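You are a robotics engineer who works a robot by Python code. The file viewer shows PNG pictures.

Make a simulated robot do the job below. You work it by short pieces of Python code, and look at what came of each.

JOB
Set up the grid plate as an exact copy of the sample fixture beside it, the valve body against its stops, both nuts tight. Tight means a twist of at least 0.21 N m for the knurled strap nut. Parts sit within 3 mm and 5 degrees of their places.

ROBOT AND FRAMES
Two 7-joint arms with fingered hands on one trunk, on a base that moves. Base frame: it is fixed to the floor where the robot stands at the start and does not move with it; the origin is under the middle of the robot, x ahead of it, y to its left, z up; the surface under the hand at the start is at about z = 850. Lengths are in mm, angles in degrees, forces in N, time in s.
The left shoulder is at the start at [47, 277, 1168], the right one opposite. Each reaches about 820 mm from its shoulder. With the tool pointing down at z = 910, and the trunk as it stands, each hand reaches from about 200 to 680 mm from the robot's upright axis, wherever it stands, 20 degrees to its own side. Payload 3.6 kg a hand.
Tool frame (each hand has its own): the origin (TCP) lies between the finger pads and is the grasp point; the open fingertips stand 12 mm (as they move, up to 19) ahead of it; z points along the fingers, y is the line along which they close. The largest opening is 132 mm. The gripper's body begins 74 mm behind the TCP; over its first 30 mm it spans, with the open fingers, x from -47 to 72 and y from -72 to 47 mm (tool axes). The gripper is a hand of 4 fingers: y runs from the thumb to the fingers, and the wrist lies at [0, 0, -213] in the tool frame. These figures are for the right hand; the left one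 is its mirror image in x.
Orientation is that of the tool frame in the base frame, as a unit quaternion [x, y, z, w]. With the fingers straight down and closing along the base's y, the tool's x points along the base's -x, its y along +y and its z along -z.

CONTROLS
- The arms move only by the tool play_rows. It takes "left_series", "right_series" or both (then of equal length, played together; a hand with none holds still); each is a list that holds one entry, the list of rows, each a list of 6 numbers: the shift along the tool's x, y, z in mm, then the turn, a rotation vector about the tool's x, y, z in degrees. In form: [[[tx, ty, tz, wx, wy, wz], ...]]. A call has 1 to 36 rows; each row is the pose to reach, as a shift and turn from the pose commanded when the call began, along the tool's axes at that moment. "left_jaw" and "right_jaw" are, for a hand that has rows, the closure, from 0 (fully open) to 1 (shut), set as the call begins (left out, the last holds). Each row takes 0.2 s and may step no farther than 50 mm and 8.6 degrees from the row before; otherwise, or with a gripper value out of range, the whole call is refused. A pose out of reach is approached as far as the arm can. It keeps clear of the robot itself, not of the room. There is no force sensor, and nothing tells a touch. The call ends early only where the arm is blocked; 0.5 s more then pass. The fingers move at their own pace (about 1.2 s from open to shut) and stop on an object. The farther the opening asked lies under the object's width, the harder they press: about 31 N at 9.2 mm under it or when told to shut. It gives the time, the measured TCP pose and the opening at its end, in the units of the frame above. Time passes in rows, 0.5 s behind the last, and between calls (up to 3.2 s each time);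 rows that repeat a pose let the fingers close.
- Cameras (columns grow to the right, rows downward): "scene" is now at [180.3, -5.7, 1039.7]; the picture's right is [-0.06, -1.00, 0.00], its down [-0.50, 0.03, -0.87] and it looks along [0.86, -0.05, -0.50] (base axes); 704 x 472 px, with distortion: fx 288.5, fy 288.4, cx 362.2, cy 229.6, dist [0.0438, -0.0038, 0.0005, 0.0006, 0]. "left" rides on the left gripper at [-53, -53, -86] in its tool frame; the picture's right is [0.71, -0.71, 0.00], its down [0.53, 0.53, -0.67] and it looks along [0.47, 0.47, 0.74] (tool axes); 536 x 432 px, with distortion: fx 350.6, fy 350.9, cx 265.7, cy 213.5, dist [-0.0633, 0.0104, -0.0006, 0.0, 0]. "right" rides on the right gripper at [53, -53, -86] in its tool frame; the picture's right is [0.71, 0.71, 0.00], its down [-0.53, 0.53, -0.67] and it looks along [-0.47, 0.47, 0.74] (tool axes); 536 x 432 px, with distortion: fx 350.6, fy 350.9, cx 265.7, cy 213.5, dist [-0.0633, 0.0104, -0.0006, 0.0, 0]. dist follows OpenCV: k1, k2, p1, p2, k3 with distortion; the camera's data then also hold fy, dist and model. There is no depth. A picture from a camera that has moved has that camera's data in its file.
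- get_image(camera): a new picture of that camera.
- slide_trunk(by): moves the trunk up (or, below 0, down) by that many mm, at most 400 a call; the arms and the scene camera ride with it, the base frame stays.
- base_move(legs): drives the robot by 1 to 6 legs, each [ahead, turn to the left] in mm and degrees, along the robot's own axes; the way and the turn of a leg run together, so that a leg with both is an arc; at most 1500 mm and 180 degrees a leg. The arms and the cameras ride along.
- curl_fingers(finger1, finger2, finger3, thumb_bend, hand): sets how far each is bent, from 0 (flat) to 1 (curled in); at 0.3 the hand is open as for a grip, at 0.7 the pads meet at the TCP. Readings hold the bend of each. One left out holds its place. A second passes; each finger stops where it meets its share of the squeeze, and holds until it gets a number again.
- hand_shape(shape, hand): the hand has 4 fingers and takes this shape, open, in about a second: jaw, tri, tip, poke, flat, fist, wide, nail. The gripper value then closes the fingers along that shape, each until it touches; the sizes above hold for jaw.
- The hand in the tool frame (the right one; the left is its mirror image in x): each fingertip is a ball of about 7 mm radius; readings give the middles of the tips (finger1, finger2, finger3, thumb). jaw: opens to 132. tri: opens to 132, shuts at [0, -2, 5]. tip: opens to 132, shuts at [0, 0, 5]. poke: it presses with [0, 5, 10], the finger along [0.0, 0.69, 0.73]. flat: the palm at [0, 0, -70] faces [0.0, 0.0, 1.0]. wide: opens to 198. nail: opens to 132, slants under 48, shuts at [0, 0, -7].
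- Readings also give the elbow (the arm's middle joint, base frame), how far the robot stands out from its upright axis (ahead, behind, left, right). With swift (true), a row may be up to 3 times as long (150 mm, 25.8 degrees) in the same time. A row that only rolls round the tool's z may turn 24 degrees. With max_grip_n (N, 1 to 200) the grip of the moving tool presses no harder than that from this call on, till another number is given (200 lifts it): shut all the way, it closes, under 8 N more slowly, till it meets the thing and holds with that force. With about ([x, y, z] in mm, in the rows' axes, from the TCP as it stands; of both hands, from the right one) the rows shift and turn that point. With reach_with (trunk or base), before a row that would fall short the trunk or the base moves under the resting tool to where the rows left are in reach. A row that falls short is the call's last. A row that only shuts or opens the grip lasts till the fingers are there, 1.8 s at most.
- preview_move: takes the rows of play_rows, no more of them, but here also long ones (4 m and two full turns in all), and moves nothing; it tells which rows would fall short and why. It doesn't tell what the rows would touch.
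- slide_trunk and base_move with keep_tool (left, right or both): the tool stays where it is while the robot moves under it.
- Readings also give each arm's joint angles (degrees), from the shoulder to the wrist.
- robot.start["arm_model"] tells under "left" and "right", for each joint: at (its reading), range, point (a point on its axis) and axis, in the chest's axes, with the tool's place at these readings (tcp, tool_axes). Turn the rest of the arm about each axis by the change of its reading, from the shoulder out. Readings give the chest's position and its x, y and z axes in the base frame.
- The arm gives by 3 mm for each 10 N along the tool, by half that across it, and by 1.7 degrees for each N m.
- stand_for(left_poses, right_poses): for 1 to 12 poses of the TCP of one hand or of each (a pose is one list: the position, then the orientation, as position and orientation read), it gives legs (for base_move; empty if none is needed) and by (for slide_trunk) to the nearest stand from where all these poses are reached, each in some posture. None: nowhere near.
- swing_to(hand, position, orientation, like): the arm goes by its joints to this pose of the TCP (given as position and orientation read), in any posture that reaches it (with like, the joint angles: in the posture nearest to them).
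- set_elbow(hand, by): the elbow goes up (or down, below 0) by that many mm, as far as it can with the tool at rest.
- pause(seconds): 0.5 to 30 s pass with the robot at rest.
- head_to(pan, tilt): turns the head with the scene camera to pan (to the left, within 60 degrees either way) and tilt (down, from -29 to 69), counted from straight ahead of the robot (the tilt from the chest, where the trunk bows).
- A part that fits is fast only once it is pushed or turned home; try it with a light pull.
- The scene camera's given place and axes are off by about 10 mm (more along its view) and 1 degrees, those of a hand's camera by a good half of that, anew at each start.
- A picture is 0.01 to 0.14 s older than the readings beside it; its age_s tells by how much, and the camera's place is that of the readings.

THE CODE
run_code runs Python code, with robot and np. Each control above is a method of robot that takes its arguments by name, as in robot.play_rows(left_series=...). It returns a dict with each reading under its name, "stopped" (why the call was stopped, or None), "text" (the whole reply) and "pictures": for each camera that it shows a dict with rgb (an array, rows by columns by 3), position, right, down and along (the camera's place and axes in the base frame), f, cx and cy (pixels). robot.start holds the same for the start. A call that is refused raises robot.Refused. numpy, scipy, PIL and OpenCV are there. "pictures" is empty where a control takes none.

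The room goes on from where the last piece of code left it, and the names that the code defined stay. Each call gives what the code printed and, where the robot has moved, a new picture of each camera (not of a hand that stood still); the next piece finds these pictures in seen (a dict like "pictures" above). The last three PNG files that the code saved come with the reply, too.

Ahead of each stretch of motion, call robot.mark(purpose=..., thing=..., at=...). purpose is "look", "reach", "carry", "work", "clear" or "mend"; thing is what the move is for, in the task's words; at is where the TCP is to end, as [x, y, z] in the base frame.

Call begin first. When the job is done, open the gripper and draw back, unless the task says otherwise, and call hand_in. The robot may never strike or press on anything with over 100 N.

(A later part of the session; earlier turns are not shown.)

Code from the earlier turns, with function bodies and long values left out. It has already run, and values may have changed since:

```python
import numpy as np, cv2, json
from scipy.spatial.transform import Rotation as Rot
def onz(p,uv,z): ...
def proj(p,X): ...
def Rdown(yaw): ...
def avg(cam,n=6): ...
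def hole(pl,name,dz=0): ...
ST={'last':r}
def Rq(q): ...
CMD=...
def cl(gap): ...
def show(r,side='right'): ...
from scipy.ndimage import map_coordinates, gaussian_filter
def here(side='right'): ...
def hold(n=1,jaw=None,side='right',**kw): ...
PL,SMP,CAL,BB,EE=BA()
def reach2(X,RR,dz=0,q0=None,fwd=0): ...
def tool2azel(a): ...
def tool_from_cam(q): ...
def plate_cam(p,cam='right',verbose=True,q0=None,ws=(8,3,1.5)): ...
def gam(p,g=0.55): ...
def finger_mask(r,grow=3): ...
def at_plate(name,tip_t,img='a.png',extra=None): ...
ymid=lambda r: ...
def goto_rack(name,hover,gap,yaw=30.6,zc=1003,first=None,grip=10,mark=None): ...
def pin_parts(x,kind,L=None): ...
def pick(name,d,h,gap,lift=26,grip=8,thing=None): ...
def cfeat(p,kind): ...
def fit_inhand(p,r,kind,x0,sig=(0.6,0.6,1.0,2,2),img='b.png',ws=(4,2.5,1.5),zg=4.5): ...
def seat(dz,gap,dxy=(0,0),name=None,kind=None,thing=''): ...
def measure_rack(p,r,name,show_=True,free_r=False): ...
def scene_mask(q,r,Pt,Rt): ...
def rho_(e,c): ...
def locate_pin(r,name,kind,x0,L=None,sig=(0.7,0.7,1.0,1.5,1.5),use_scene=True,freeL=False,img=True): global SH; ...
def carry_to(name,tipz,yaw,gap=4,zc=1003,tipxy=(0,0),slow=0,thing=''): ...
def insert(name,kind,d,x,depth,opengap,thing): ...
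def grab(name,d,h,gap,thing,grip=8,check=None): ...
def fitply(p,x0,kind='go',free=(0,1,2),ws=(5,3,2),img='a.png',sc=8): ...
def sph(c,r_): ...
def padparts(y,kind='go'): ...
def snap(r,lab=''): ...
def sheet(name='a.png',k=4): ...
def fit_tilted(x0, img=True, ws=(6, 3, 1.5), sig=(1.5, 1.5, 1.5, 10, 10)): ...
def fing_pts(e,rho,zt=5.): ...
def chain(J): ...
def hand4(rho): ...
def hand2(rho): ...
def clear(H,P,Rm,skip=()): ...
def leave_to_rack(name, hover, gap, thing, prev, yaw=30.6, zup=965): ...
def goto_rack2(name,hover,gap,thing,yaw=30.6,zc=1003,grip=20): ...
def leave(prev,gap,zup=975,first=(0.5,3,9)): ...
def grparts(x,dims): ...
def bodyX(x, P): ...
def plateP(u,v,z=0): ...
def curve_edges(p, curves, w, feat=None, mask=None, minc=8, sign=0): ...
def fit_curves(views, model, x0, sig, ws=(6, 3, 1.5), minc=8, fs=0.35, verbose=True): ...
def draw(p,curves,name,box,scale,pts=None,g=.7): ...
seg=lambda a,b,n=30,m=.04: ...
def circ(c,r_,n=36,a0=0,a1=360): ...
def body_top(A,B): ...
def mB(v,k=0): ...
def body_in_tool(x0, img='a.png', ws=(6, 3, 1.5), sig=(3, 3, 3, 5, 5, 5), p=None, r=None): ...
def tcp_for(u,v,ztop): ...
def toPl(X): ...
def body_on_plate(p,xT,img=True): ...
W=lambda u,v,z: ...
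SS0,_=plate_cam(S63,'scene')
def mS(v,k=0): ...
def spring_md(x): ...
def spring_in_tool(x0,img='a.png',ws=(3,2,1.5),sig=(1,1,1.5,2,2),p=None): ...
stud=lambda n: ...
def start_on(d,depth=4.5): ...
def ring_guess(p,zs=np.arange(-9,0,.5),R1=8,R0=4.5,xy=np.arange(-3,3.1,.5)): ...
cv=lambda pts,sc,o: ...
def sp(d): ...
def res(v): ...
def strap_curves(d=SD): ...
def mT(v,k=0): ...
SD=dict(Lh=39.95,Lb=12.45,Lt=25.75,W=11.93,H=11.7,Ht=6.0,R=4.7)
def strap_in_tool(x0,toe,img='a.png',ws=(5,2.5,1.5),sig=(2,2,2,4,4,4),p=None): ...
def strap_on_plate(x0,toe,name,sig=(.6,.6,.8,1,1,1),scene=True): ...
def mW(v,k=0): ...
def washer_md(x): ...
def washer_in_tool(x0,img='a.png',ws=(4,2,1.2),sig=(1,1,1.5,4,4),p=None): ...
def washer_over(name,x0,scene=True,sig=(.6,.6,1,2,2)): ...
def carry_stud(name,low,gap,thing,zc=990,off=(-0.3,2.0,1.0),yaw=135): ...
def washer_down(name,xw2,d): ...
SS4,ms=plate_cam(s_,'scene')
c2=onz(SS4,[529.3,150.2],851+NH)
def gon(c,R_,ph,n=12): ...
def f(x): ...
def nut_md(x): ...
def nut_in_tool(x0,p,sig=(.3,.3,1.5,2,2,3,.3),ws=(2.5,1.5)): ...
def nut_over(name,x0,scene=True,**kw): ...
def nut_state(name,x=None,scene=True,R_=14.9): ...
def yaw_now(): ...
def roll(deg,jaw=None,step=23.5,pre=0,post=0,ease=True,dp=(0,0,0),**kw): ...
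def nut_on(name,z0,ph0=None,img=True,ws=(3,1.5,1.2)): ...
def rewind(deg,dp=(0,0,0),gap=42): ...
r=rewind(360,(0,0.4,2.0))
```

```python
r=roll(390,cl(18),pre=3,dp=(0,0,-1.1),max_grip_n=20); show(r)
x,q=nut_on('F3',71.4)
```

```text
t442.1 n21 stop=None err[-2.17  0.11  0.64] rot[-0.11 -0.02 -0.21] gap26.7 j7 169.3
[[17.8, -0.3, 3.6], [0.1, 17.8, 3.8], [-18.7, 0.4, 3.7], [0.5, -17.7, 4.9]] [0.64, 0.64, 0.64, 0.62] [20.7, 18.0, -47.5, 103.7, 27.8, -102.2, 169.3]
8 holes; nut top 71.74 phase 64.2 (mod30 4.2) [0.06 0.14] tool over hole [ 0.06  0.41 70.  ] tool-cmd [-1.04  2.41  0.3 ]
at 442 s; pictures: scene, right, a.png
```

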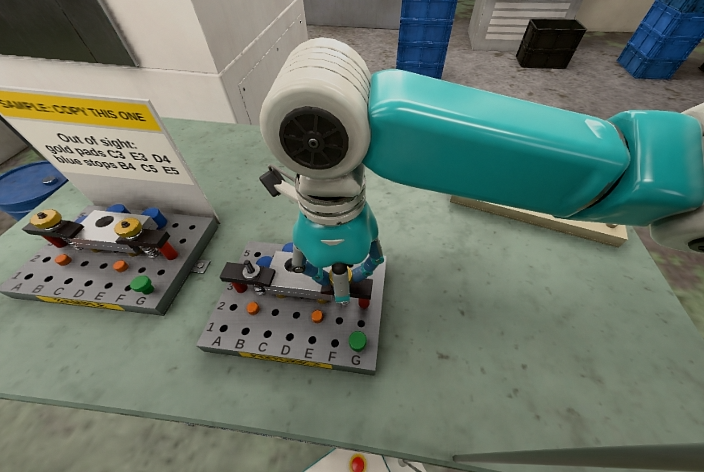

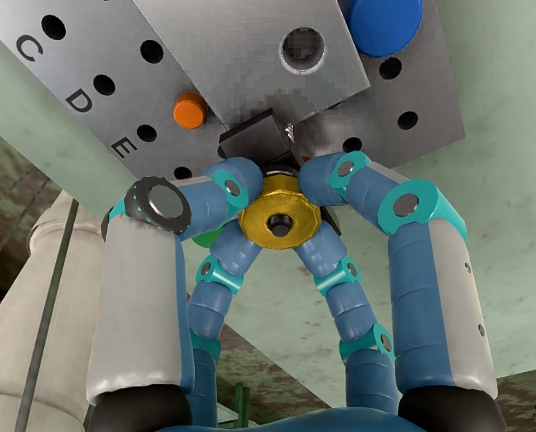

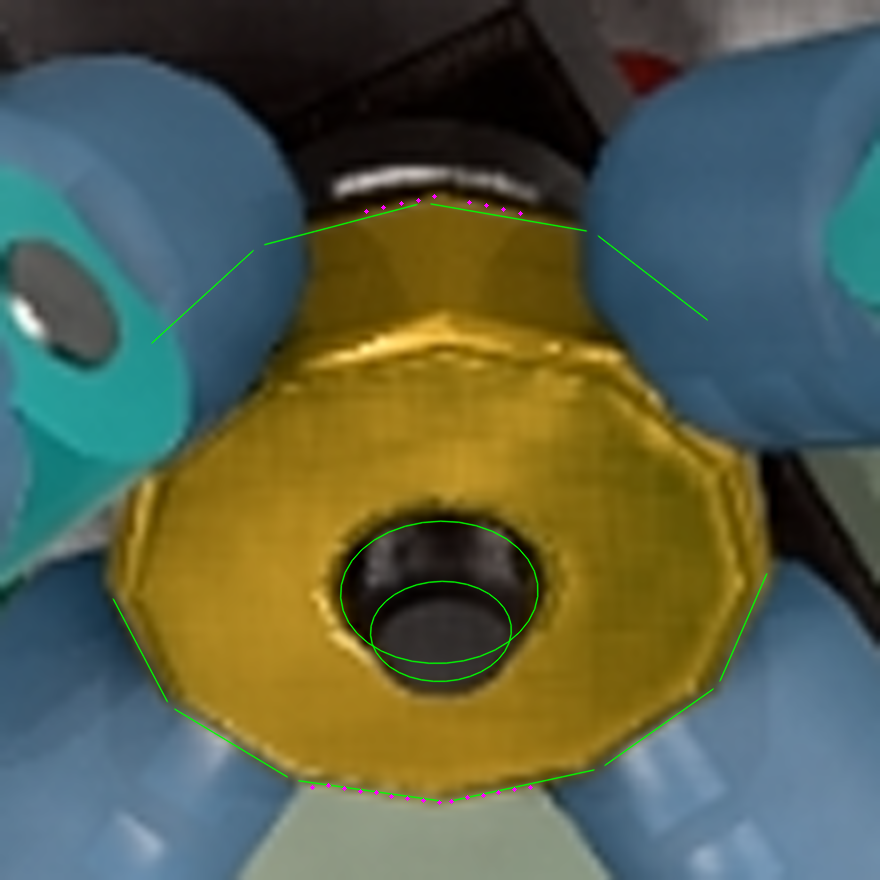

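```python
r=rewind(360,(0,0.1,0.7))
x,q=nut_on('F3',71.4,img=False)
r=roll(360,cl(18),pre=3,dp=(0,0,-1.2),max_grip_n=20); show(r)
x,q=nut_on('F3',70.1)
def yaw_err(q):
    Pt,Rt=tool_from_cam(q); return np.degrees(Rot.from_matrix(Rt@CMD['right'][1].T).as_rotvec())
print(yaw_err(q))
```

```text
t447.1 n19 stop=None err[-3.27 -0.69  1.34] rot[-0.11 -0.02  0.26] gap42.6 j7 -144.4
6 holes; nut top 71.29 phase 62.9 (mod30 2.9) [-0.15  0.26] tool over hole [-0.19 -0.24 71.5 ] tool-cmd [-1.29  1.66  1.1 ]
t452.1 n20 stop=None err[-2.47  1.21 -0.46] rot[-0.13  0.1  -0.21] gap26.1 j7 169.6
[[18.9, 0.3, 4.8], [0.6, 16.9, 4.9], [-18.2, 0.3, 4.6], [0.3, -19.7, 4.9]] [0.63, 0.64, 0.64, 0.62] [21.0, 18.3, -47.9, 103.6, 28.4, -102.1, 169.6]
8 holes; nut top 70.37 phase 65.9 (mod30 5.9) [0.08 0.14] tool over hole [-0.01  0.01 69.45] tool-cmd [-1.11  1.91  0.25]
[-0.28  0.   -0.06]
at 452 s; pictures: scene, a.png
```

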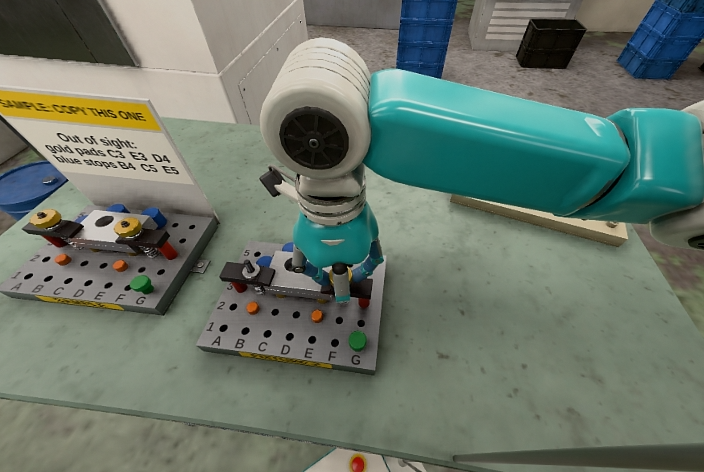

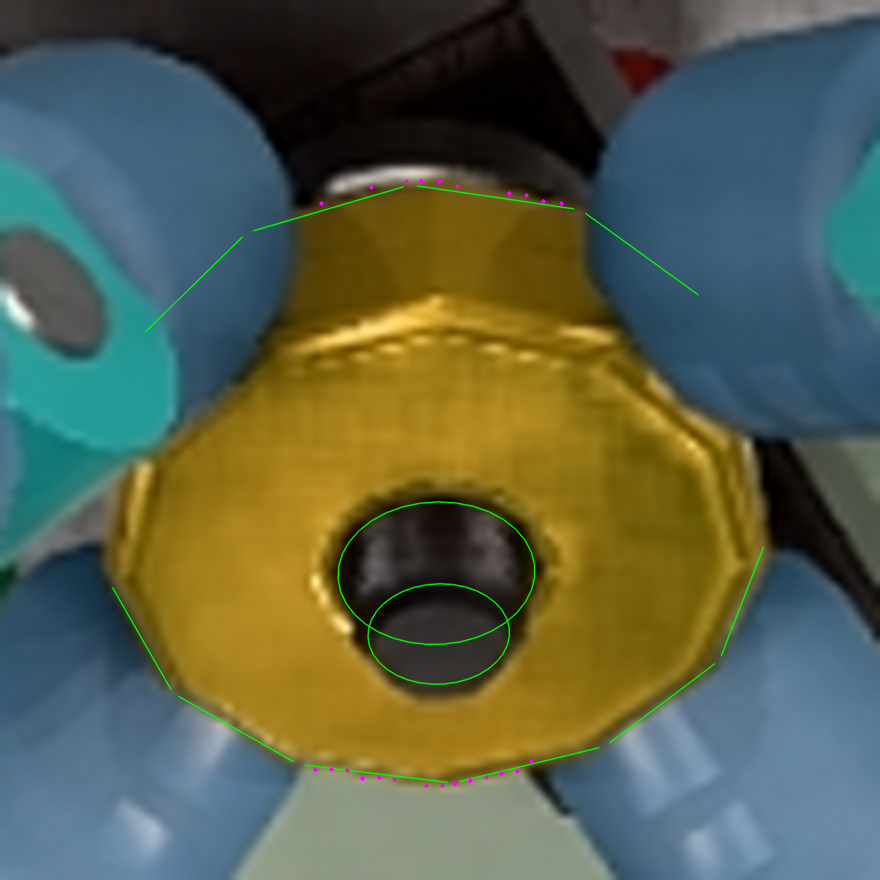

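```python
r=rewind(360,(0.2,0.4,0))
x,q=nut_on('F3',70.1,img=False); print(yaw_err(q))
r=roll(270,cl(18),pre=3,dp=(0,0,-0.9),max_grip_n=20); show(r)
x,q=nut_on('F3',69.1); print(yaw_err(q))
```

```text
t457.2 n19 stop=None err[-2.87  0.01  0.04] rot[-0.11 -0.02  0.14] gap42.2 j7 -144.4
6 holes; nut top 70.21 phase 63.1 (mod30 3.1) [-0.13  0.29] tool over hole [ 0.17 -0.46 70.13] tool-cmd [-1.13  1.04  0.93]
[-0.19  0.01  0.06]
t461.5 n16 stop=None err[ 0.73  0.01 -0.56] rot[-0.18  0.14 -0.32] gap30.5 j7 97.8
[[19.0, 0.4, 3.7], [0.2, 17.7, 2.6], [-16.9, 0.2, 2.9], [0.1, -18.9, 3.3]] [0.64, 0.64, 0.65, 0.61] [37.8, 29.4, -68.4, 104.0, 45.3, -88.3, 97.8]
4 holes; nut top 69.61 phase 155.1 (mod30 5.1) [-0.07  0.1 ] tool over hole [-0.16 -0.1  68.56] tool-cmd [-1.46  1.4   0.26]
[-0.19 -0.14 -0.3 ]
at 461 s; pictures: scene, right, a.png
```

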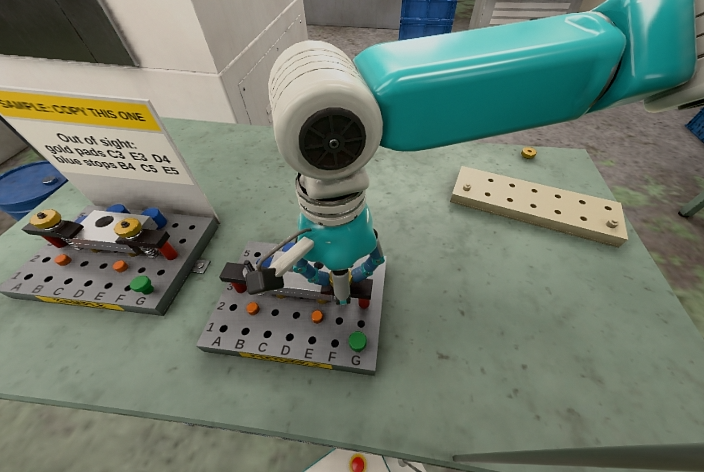

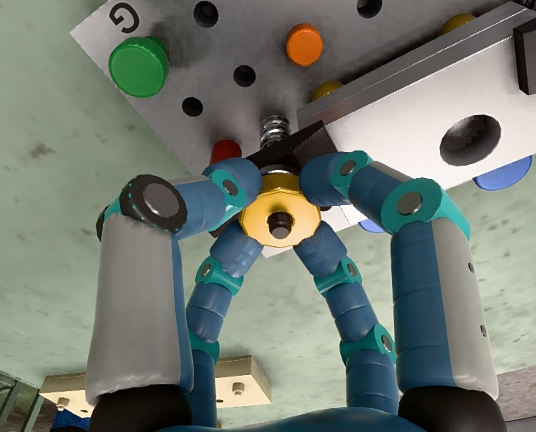

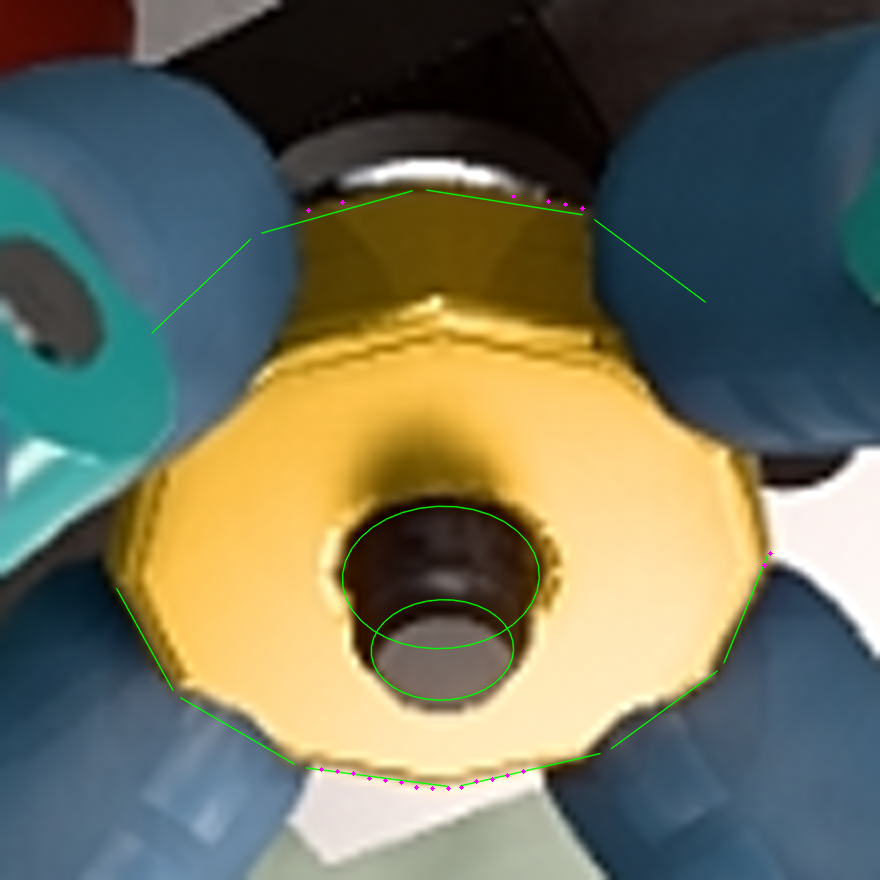

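```python
r=roll(90,dp=(0,0,-0.3)); show(r)
x,q=nut_on('F3',68.9); print(yaw_err(q))
```

```text
t463.0 n5 stop=None err[-2.27 -1.29 -0.56] rot[ 0.02 -0.11  0.03] gap30.5 j7 170.0
[[19.0, 0.4, 3.7], [0.2, 17.7, 2.6], [-16.9, 0.2, 2.9], [0.1, -18.9, 3.3]] [0.63, 0.64, 0.65, 0.61] [21.1, 18.6, -48.4, 103.6, 28.5, -101.4, 170.0]
8 holes; nut top 69.03 phase 63.8 (mod30 3.8) [0.2  0.13] tool over hole [-0.16 -0.15 68.38] tool-cmd [-1.46  1.35  0.38]
[-0.04  0.01 -0.09]
at 463 s; pictures: scene, right, a.png
```

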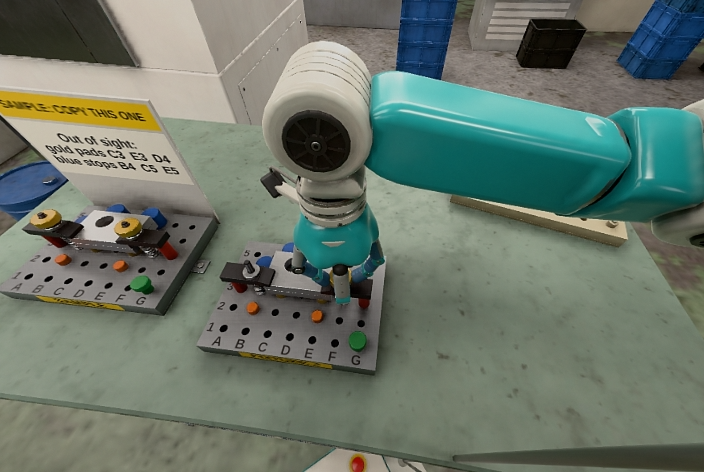

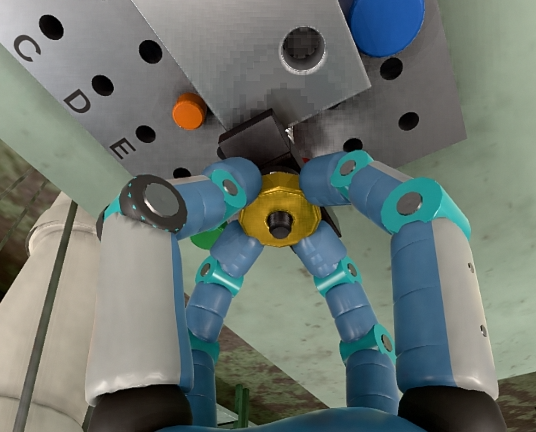

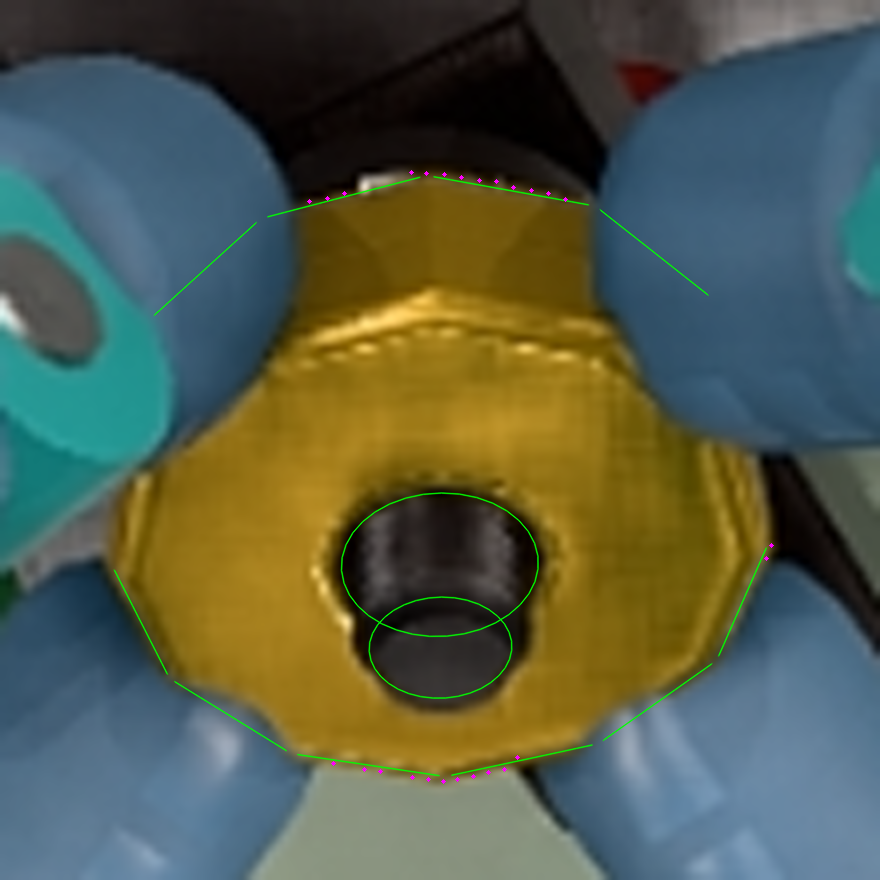

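```python
r=rewind(360,(0.1,0.2,-0.3))
x,q=nut_on('F3',68.9,img=False); print(yaw_err(q)); QF0=q
draw(q,[], 'b.png',(190,60,370,260),5,g=.8)
r=roll(120,cl(18),pre=3,dp=(0,0,-0.4),max_grip_n=20); show(r)
x,q=nut_on('F3',68.5); print(yaw_err(q))
```

```text
t467.8 n19 stop=None err[-2.77 -1.29 -0.46] rot[-0.11 -0.02  0.14] gap42.8 j7 -144.4
6 holes; nut top 69.02 phase 63.1 (mod30 3.1) [-0.04  0.34] tool over hole [-0.65  0.18 68.29] tool-cmd [-2.05  1.48  0.59]
[-0.25 -0.01  0.16]
t470.7 n10 stop=None err[-0.67  0.11  0.14] rot[-0.23  0.11  0.35] gap28.3 j7 -35.7
[[18.2, -0.4, 4.2], [0.2, 18.6, 3.7], [-18.3, 0.4, 4.1], [0.4, -16.7, 3.0]] [0.64, 0.63, 0.64, 0.62] [63.4, 32.8, -98.1, 104.1, 60.6, -65.2, -35.7]
10 holes; nut top 68.92 phase -56.2 (mod30 3.8) [ 0.05 -0.01] tool over hole [ 1.69 -0.67 67.22] tool-cmd [ 0.29  0.63 -0.08]
[-0.09  0.27  0.48]
at 471 s; pictures: scene, right, b.png, a.png
```

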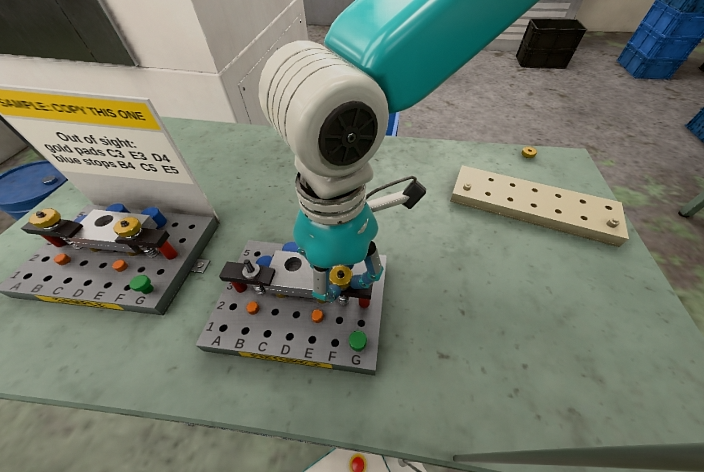

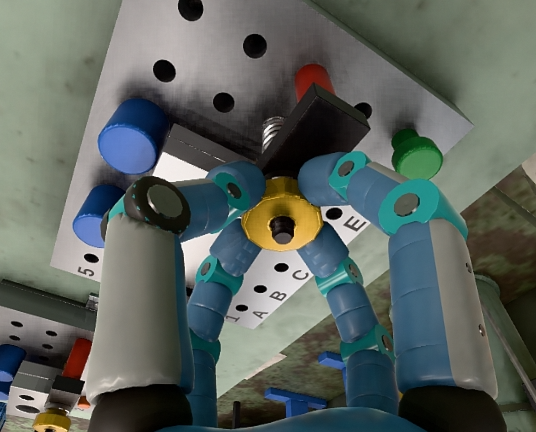

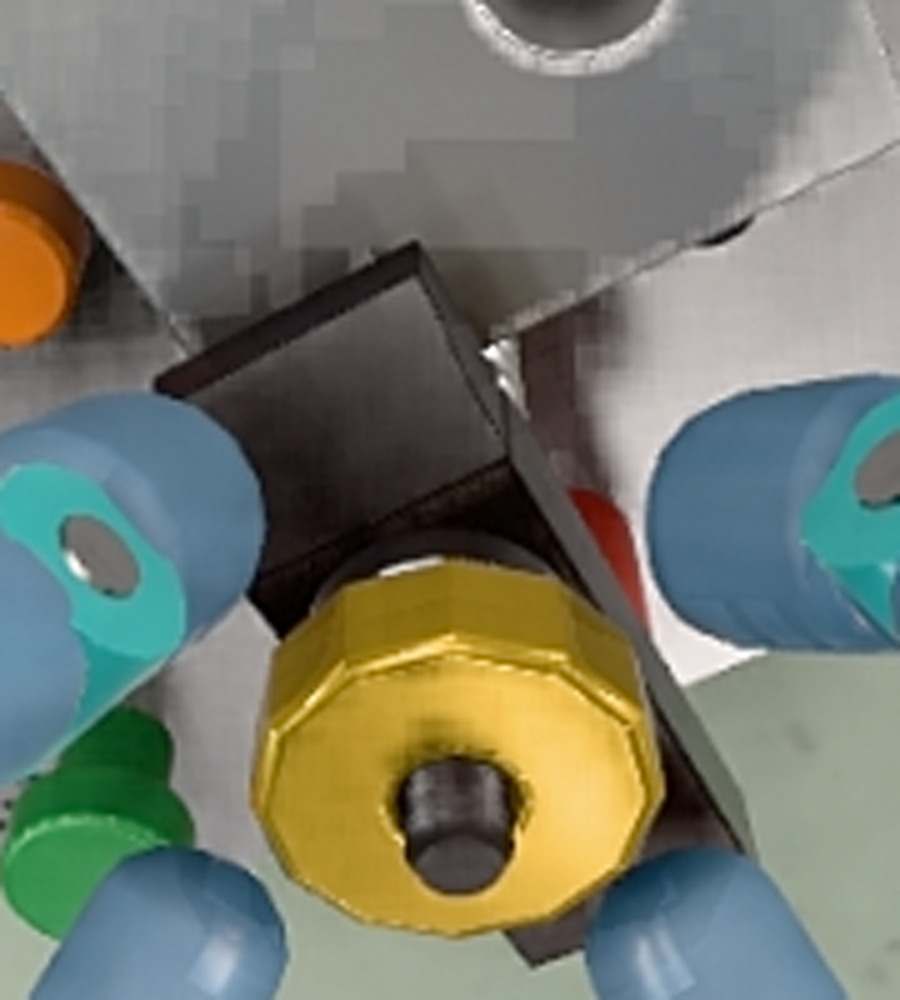

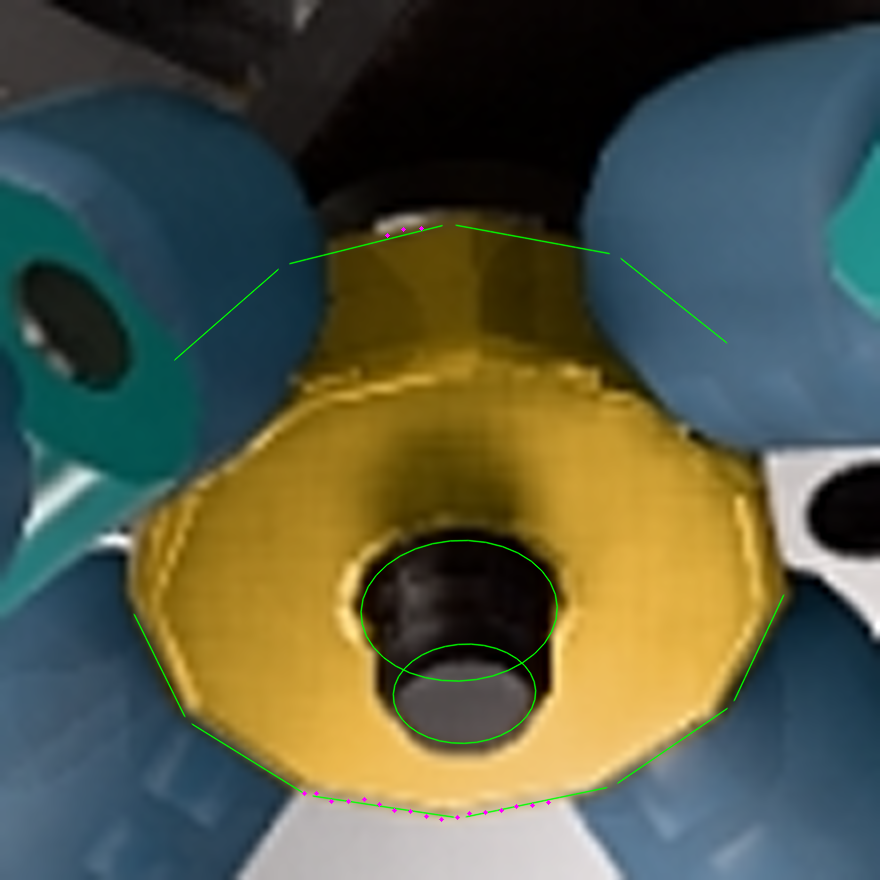

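```python
r=roll(75,dp=(0,0,-0.1)); show(r)
x,q=nut_on('F3',68.3); print(yaw_err(q))
```

```text
t472.2 n5 stop=None err[-2.87 -0.19 -0.06] rot[-0.23  0.23  0.53] gap29.0 j7 31.8
[[18.2, -0.4, 4.2], [0.2, 18.6, 3.7], [-18.6, -0.4, 3.9], [0.3, -18.2, 3.9]] [0.64, 0.63, 0.63, 0.62] [51.3, 32.8, -84.2, 104.1, 54.3, -76.5, 31.8]
11 holes; nut top 68.71 phase -130.9 (mod30 19.1) [-0.05 -0.01] tool over hole [-1.12 -1.17 67.93] tool-cmd [-2.52  0.13  0.73]
[-0.03 -0.01  0.58]
at 472 s; pictures: scene, right, a.png
```

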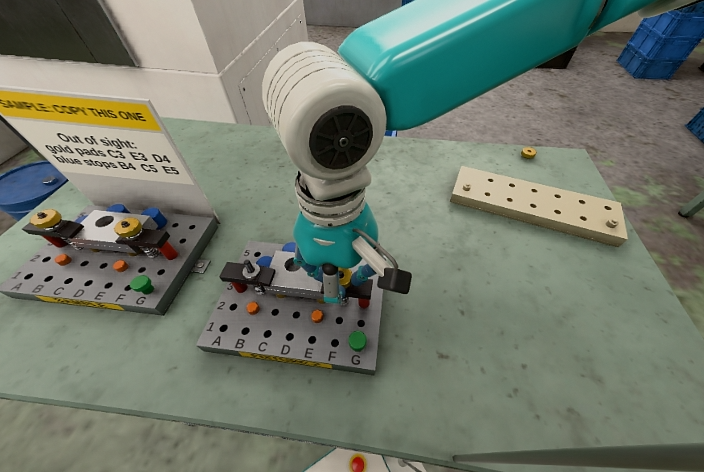

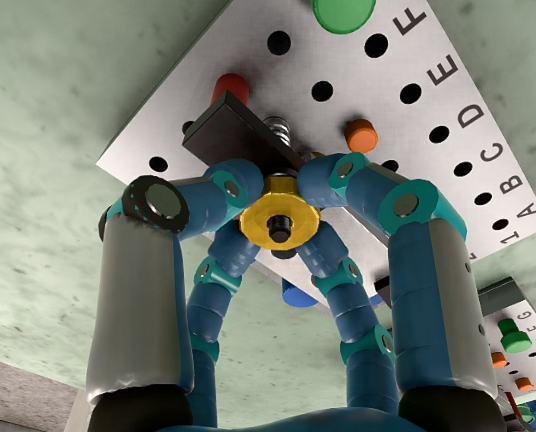

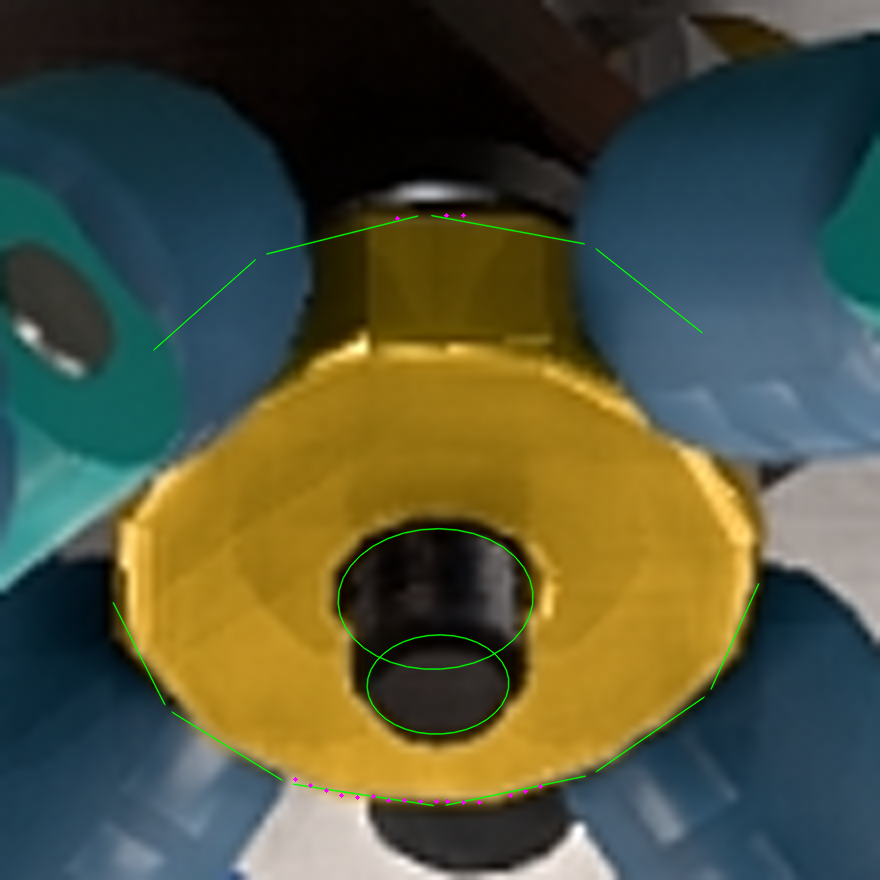

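```python
def nut_phase(name,z0,img=True):
    p,_=avg('right',5); q,m=plate_cam(p,verbose=False); c=hole(PL,name,0)
    t=ST['last']['right_fingertips']; fm=finger_mask({'right_fingertips':t},0)
    az=np.degrees(np.arctan2(*(q['position']-c)[[1,0]]))
    im=p['rgb'].astype(float); gold=(im[...,0]+im[...,1])/2-im[...,2]; gold=gold/(im.sum(2)/3+30)
    lum=np.log(im.sum(2)/3+15)
    def md(z,ph,dx=0,dy=0):
        C=c+[dx,dy,z]; G=gon(C-[0,0,.8],14.8,ph); Gb=gon(C-[0,0,9.2],14.8,ph); out=[]
        for i in range(12):
            a=(ph+30*i+15-az+180)%360-180
            if abs(a)>70: out.append(seg(G[i],G[(i+1)%12],12,.02))
            if abs(a)<60: out.append(seg(Gb[i],Gb[(i+1)%12],12,.02))
        return out,G,Gb
    best=[]
    for ph in np.arange(0,30,.5):
        bb=(-1,)
        for z in np.arange(z0-.8,z0+.81,.2):
            cs,G,Gb=md(z,ph); sc=0
            for cv_ in cs:
                u=proj(q,cv_); tn=u[-1]-u[0]; nn=np.array([tn[1],-tn[0]])/np.linalg.norm(tn); nn*=np.sign(nn@(u.mean(0)-proj(q,c+[0,0,z-4])))
                ok=fm[u[:,1].round().astype(int),u[:,0].round().astype(int)]==0
                sm=lambda L:map_coordinates(gold,[L[:,1],L[:,0]],order=1)
                sc+=((sm(u-nn*.7)-sm(u+nn*.7))*ok).sum()
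            if sc>bb[0]: bb=(sc,ph,z)
        best.append(bb)
    best=np.array(best); b=best[best[:,0].argmax()]
    cs,G,Gb=md(b[2],b[1]); V=[np.array([G[i],Gb[i]]) for i in range(12) if abs((b[1]+30*i-az+180)%360-180)<50]
    print('phase %.1f z %.1f score %.1f (min %.1f)'%(b[1],b[2],b[0],best[:,0].min()),'yaw err',yaw_err(q),len(m))
    if img: draw(q,cs+V,img if isinstance(img,str) else 'a.png',(225,150,335,260),8,g=1)
    return b,q
b,q=nut_phase('F3',68.7)
s_,_=avg('scene',6); qs,ms=plate_cam(s_,'scene'); draw(qs,[],'b.png',(200,230,400,330),6,g=.8)
```

```text
phase 23.0 z 67.9 score 12.3 (min 8.6) yaw err [-0.04 -0.01  0.58] 11
13 holes med 0.06 cam corr [ 0.68  0.45 -0.21  0.03 -0.06 -0.03] bias -0.02
at 472 s; pictures: a.png, b.png
```

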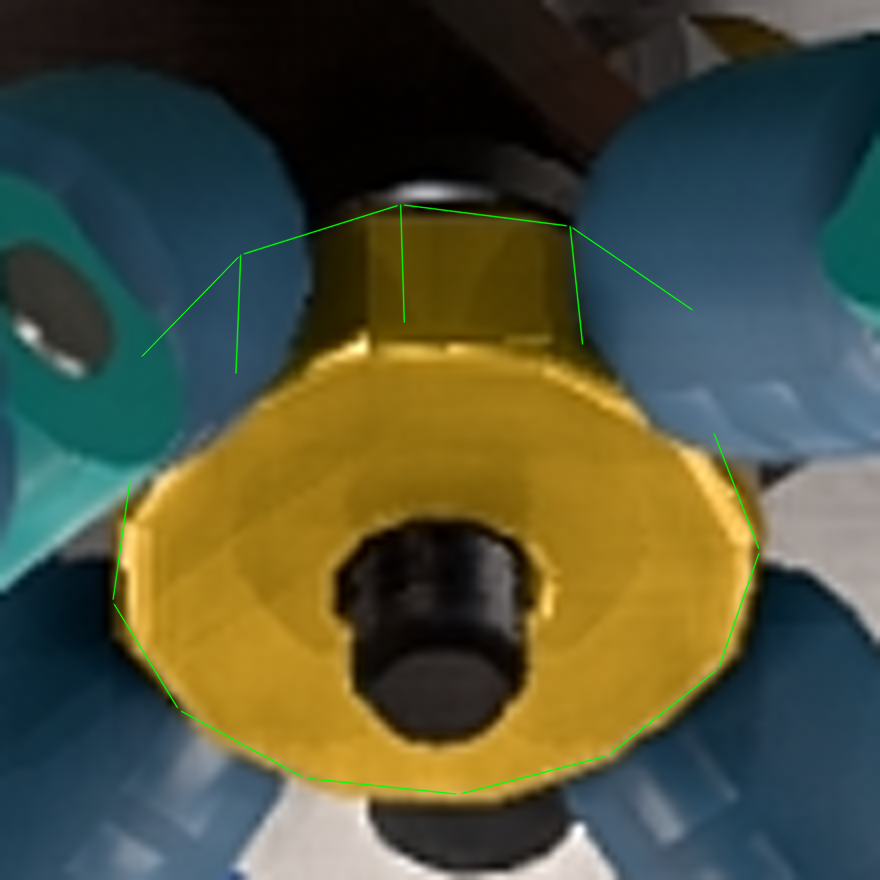

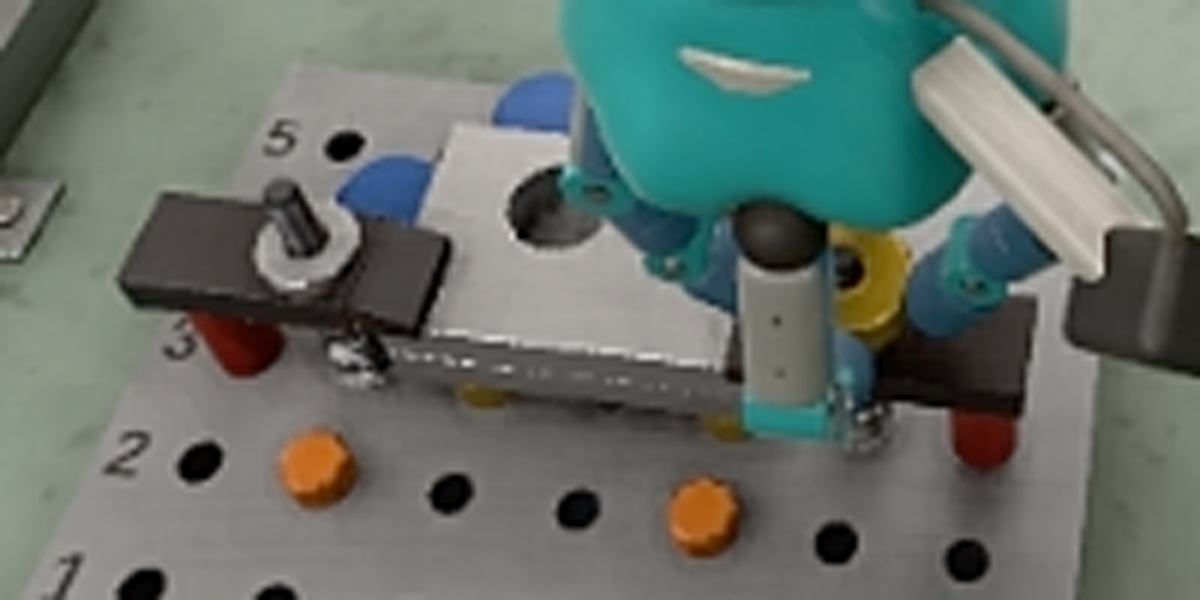

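```python
def ph_px(q,name,pts,z=68.0):
    c=hole(PL,name,0); out=[]
    for u in pts:
        X=onz(q,(np.array(u)+.5)/8-.5+[225,150],c[2]+z)-c; out.append((round(np.degrees(np.arctan2(X[1],X[0]))%30,1),round(np.hypot(*X[:2]),1)))
    return out
print(ph_px(q,'F3',[(368,340),(552,342),(118,522),(764,530)]))
def strap_world(q,name,az0,ztop=49,img='a.png',box=None,sig=(.5,.5,.6,1,1,2)):
    t=ST['last']['right_fingertips']; fm=finger_mask({'right_fingertips':t},2) if box is None or box[0]!='s' else None
    def md(x,k=0):
        Rw=Rot.from_euler('zyx',[0,x[4],x[3]],degrees=True).as_matrix()@Rot.from_euler('z',x[5]+PL[3],degrees=True).as_matrix()
        return [hole(PL,name,0)+x[:3]+c@Rw.T for c in strap_curves(SD).values()]
    return md
print(list(strap_curves(SD).keys()), SD)
md=strap_world(q,'F3',89.5)
draw(q,md([0,0,48.5,0,0,89.5]),'a.png',(160,60,400,290),4,g=.55)
```

```text
[(np.float64(28.9), np.float64(14.8)), (np.float64(29.0), np.float64(15.1)), (np.float64(0.4), np.float64(14.7)), (np.float64(0.9), np.float64(15.1))]
['heel', 'l', 'r', 'bl', 'br', 'toe', 'bev', 'hole', 'lb', 'rb', 'heelb', 'toeb'] {'Lh': 39.95, 'Lb': 12.45, 'Lt': 25.75, 'W': 11.93, 'H': 11.7, 'Ht': 6.0, 'R': 4.7}
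at 472 s; pictures: a.png
```

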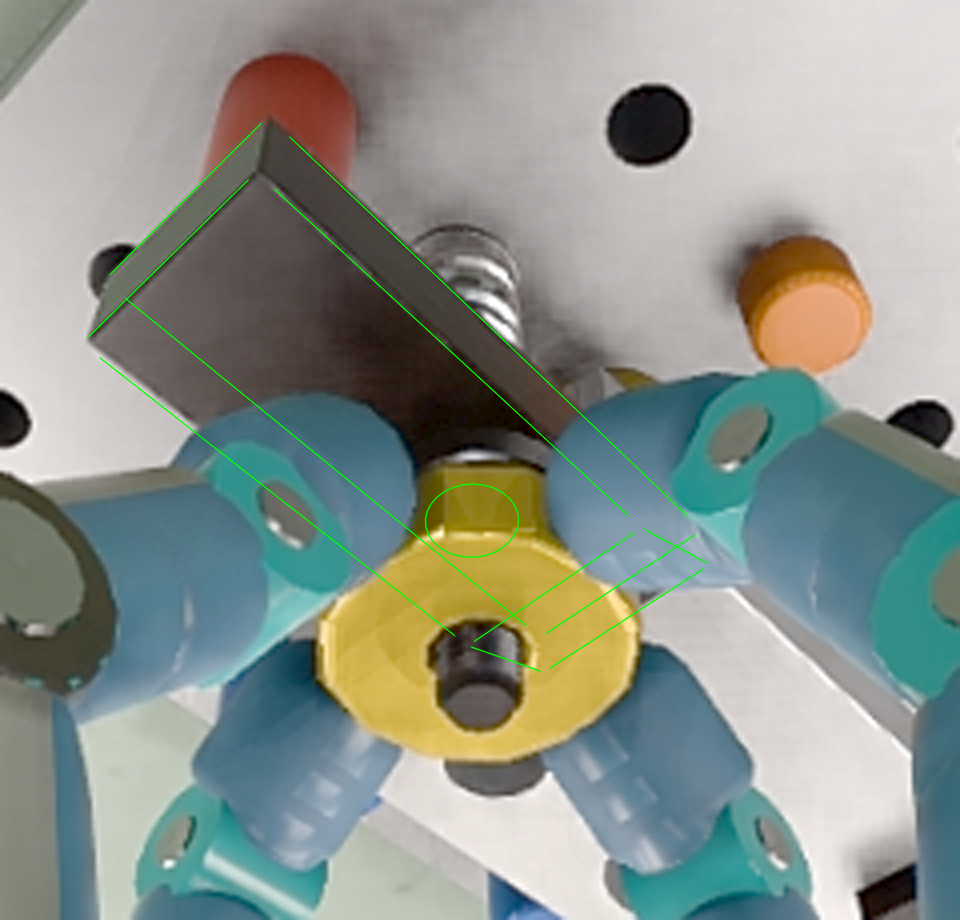

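```python
robot.mark(purpose="work",thing="knurled strap nut",at=here().tolist())
r=roll(33,1.0,step=7,pre=2,max_grip_n=40); show(r)
p,_=avg('right',5); q,m=plate_cam(p,verbose=False); print(yaw_err(q),len(m)); Pt,Rt=tool_from_cam(q); print(Pt-hole(PL,'F3'))
draw(q,[],'a.png',(225,150,335,260),8,g=1)
s_,_=avg('scene',6); qs,ms=plate_cam(s_,'scene')
```

```text
t474.3 n8 stop=None err[-2.87 -0.49 -0.16] rot[-0.05  0.25  1.31] gap27.8 j7 60.1
[[18.2, -0.4, 4.2], [0.2, 18.6, 3.7], [-17.8, -0.6, 3.8], [0.2, -17.3, 3.2]] [0.64, 0.63, 0.64, 0.62] [45.2, 31.9, -77.2, 104.2, 50.6, -81.7, 60.1]
[-0.05 -0.08  1.24] 8
[-1.42 -1.12 68.04]
13 holes med 0.06 cam corr [ 0.78  0.45 -0.21  0.02 -0.07 -0.02] bias -0.03
at 474 s; pictures: scene, right, a.png
```

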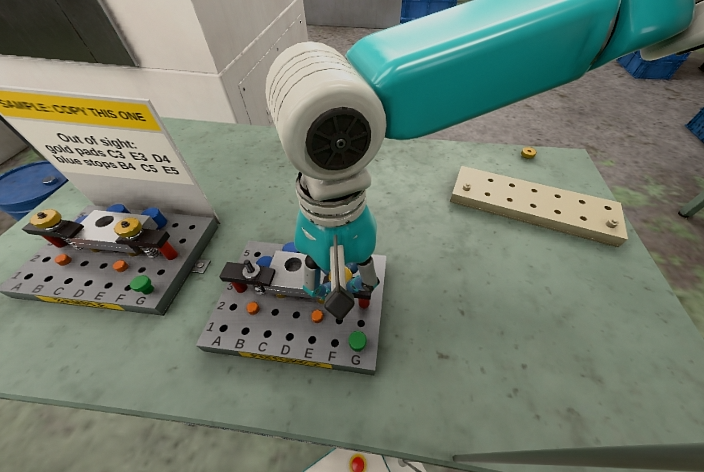

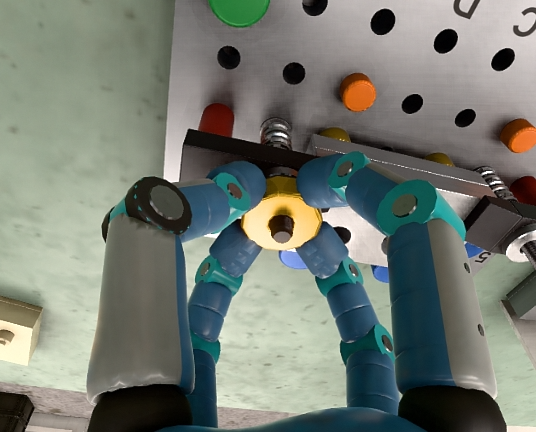

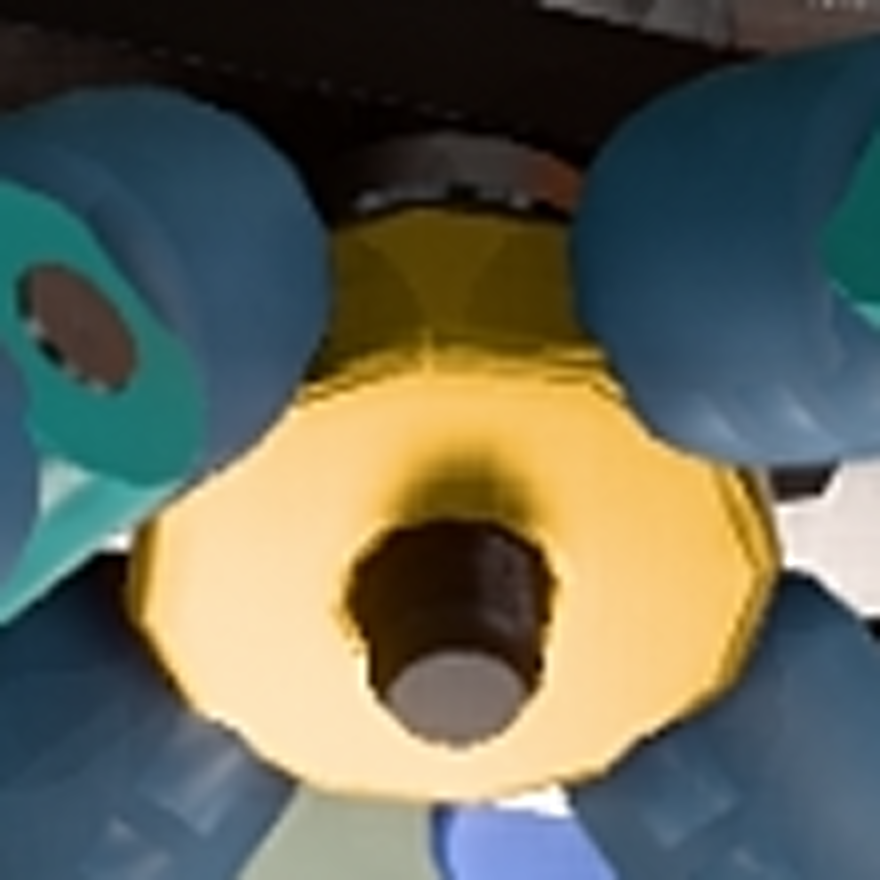

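```python
print(ph_px(q,'F3',[(430,338),(778,548),(130,600)]))
QT1=q
# plan for nut 2 first
for dz in (0,-100,-150,-200,-250,-300):
    for yaw in (60,105,150,195):
        a=reach2(c2+[0,0,0],Rdown(yaw),dz); b_=reach2(c2+[0,0,70],Rdown(yaw),dz)
        print(dz,yaw,a[0].round(0),round(float(a[1]),2),round(float(b_[1]),2))
print(ST['last']['chest position'])
```

```text
[(np.float64(19.4), np.float64(14.6)), (np.float64(24.3), np.float64(14.8)), (np.float64(17.3), np.float64(14.6))]
0 60 [  42.   43.  -74.    6.  113.  -57. -151.] 46.15 9.22
0 105 [  35.   53.  -54.   34.   81.  -54. -170.] 52.55 31.91
0 150 [ 37.  47. -46.  21.  80. -60. 129.] 45.08 9.91
0 195 [ 38.  47. -54.  19.  89. -59.  83.] 46.22 9.54
-100 60 [  48.   57.  -74.   25.  106.  -63. -140.] 0.24 0.09
-100 105 [  38.   63.  -52.   44.   84.  -66. -170.] 24.82 7.41
-100 150 [ 41.  53. -37.  25.  73. -71. 130.] 0.22 0.11
-100 195 [ 43.  54. -46.  25.  81. -69.  86.] 0.28 0.19
-150 60 [  50.   68.  -74.   42.  104.  -65. -131.] 0.17 0.03
-150 105 [  42.   68.  -58.   49.   90.  -69. -170.] 10.58 1.2
-150 150 [ 38.  61. -36.  41.  75. -77. 139.] 0.18 0.05
-150 195 [ 40.  63. -45.  42.  82. -74.  94.] 0.27 0.13
-200 60 [  53.   74.  -73.   50.  103.  -69. -127.] 0.04 0.01
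-200 105 [  44.   72.  -55.   52.   90.  -75. -170.] 3.4 0.01
-200 150 [ 38.  67. -35.  50.  77. -82. 143.] 0.06 0.04
-200 195 [ 41.  69. -44.  50.  83. -79.  98.] 0.14 0.14
-250 60 [  56.   79.  -71.   55.  101.  -74. -125.] 0.02 0.01
-250 105 [  56.   79.  -73.   56.  102.  -74. -170.] 0.29 0.01
-250 150 [ 40.  72. -35.  55.  79. -87. 145.] 0.04 0.07
-250 195 [ 43.  74. -43.  55.  85. -84. 100.] 0.13 0.24
-300 60 [  59.   82.  -69.   58.  100.  -80. -124.] 0.01 0.01
-300 105 [  61.   83.  -73.   58.  102.  -79. -169.] 0.01 0.01
-300 150 [ 43.  75. -35.  57.  81. -92. 146.] 0.05 0.16
-300 195 [ 46.  77. -42.  57.  86. -89. 101.] 0.17 0.02
[163.0, 92.5, 1398.9]
at 474 s; pictures: none, as the robot has not moved
```

```python
print(SS0['position'],SS4['position'])
for dz in (-150,-180):
    q0=None
    for yaw in (195,150,100,50,0,-50,-100,-150,-180):
        a=reach2(hole(PL,'B3',70),Rdown(yaw),dz,q0=q0 if q0 is not None else [70,40,-90,100,70,-70,-150]); q0=a[0]; print(dz,yaw,a[0].round(0),round(float(a[1]),2))
robot.mark(purpose="clear",thing="knurled strap nut",at=(here()+[0,0,45]).tolist())
r=hold(2,cl(46)); show(r)
p,_=avg('right',5); q,m=plate_cam(p,verbose=False); print(yaw_err(q),len(m)); QT1=q
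draw(q,[],'a.png',(225,150,335,260),8,g=1)
draw(q,md([0,0,48.5,0,0,89.5]),'b.png',(160,60,400,290),4,g=.55)
```

```text
[ 309.33  146.   1155.46] [ 309.16  145.79 1256.1 ]
-150 195 [  81.   24.  -84.   94.   82.  -78. -161.] 0.01
-150 150 [  79.   24.  -82.   94.   81.  -80. -116.] 0.15
-150 100 [ 77.  23. -80.  94.  79. -82. -67.] 0.04
-150 50 [ 74.  23. -77.  93.  76. -85. -17.] 0.04
-150 0 [ 71.  22. -73.  93.  73. -89.  32.] 0.04
-150 -50 [ 67.  20. -68.  93.  70. -93.  80.] 0.03
-150 -100 [ 63.  18. -63.  93.  65. -98. 128.] 0.03
-150 -150 [  52.   10.  -49.   93.   50. -111.  170.] 0.05
-150 -180 [  36.   -8.  -27.   86.   14. -113.  170.] 53.84
-180 195 [  83.   25.  -82.   95.   85.  -80. -161.] 0.01
-180 150 [  82.   25.  -81.   95.   84.  -81. -116.] 0.15
-180 100 [ 81.  25. -79.  95.  83. -83. -66.] 0.05
-180 50 [ 79.  24. -77.  95.  81. -85. -16.] 0.05
-180 0 [ 77.  24. -75.  95.  79. -87.  33.] 0.04
-180 -50 [ 75.  23. -72.  95.  77. -90.  83.] 0.04
-180 -100 [ 72.  22. -69.  95.  74. -93. 132.] 0.04
-180 -150 [  55.   11.  -47.   94.   53. -113.  170.] 6.34
-180 -180 [  39.   -7.  -26.   85.   17. -113.  170.] 73.6
t475.6 n2 stop=None pos[490.5 199.4 944.5] err[-1.17  0.11  2.14] rot[-0.19  0.17 -0.11] gap45.2
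[[28.8, -0.3, 4.7], [0.3, 29.4, 5.0], [-28.9, 0.5, 5.7], [-0.2, -29.0, 4.8]] [0.56, 0.57, 0.56, 0.56] [45.1, 31.8, -76.9, 104.2, 50.5, -82.0, 61.2]
[ 0.03 -0.03 -0.07] 8
at 476 s; pictures: scene, right, a.png, b.png
```

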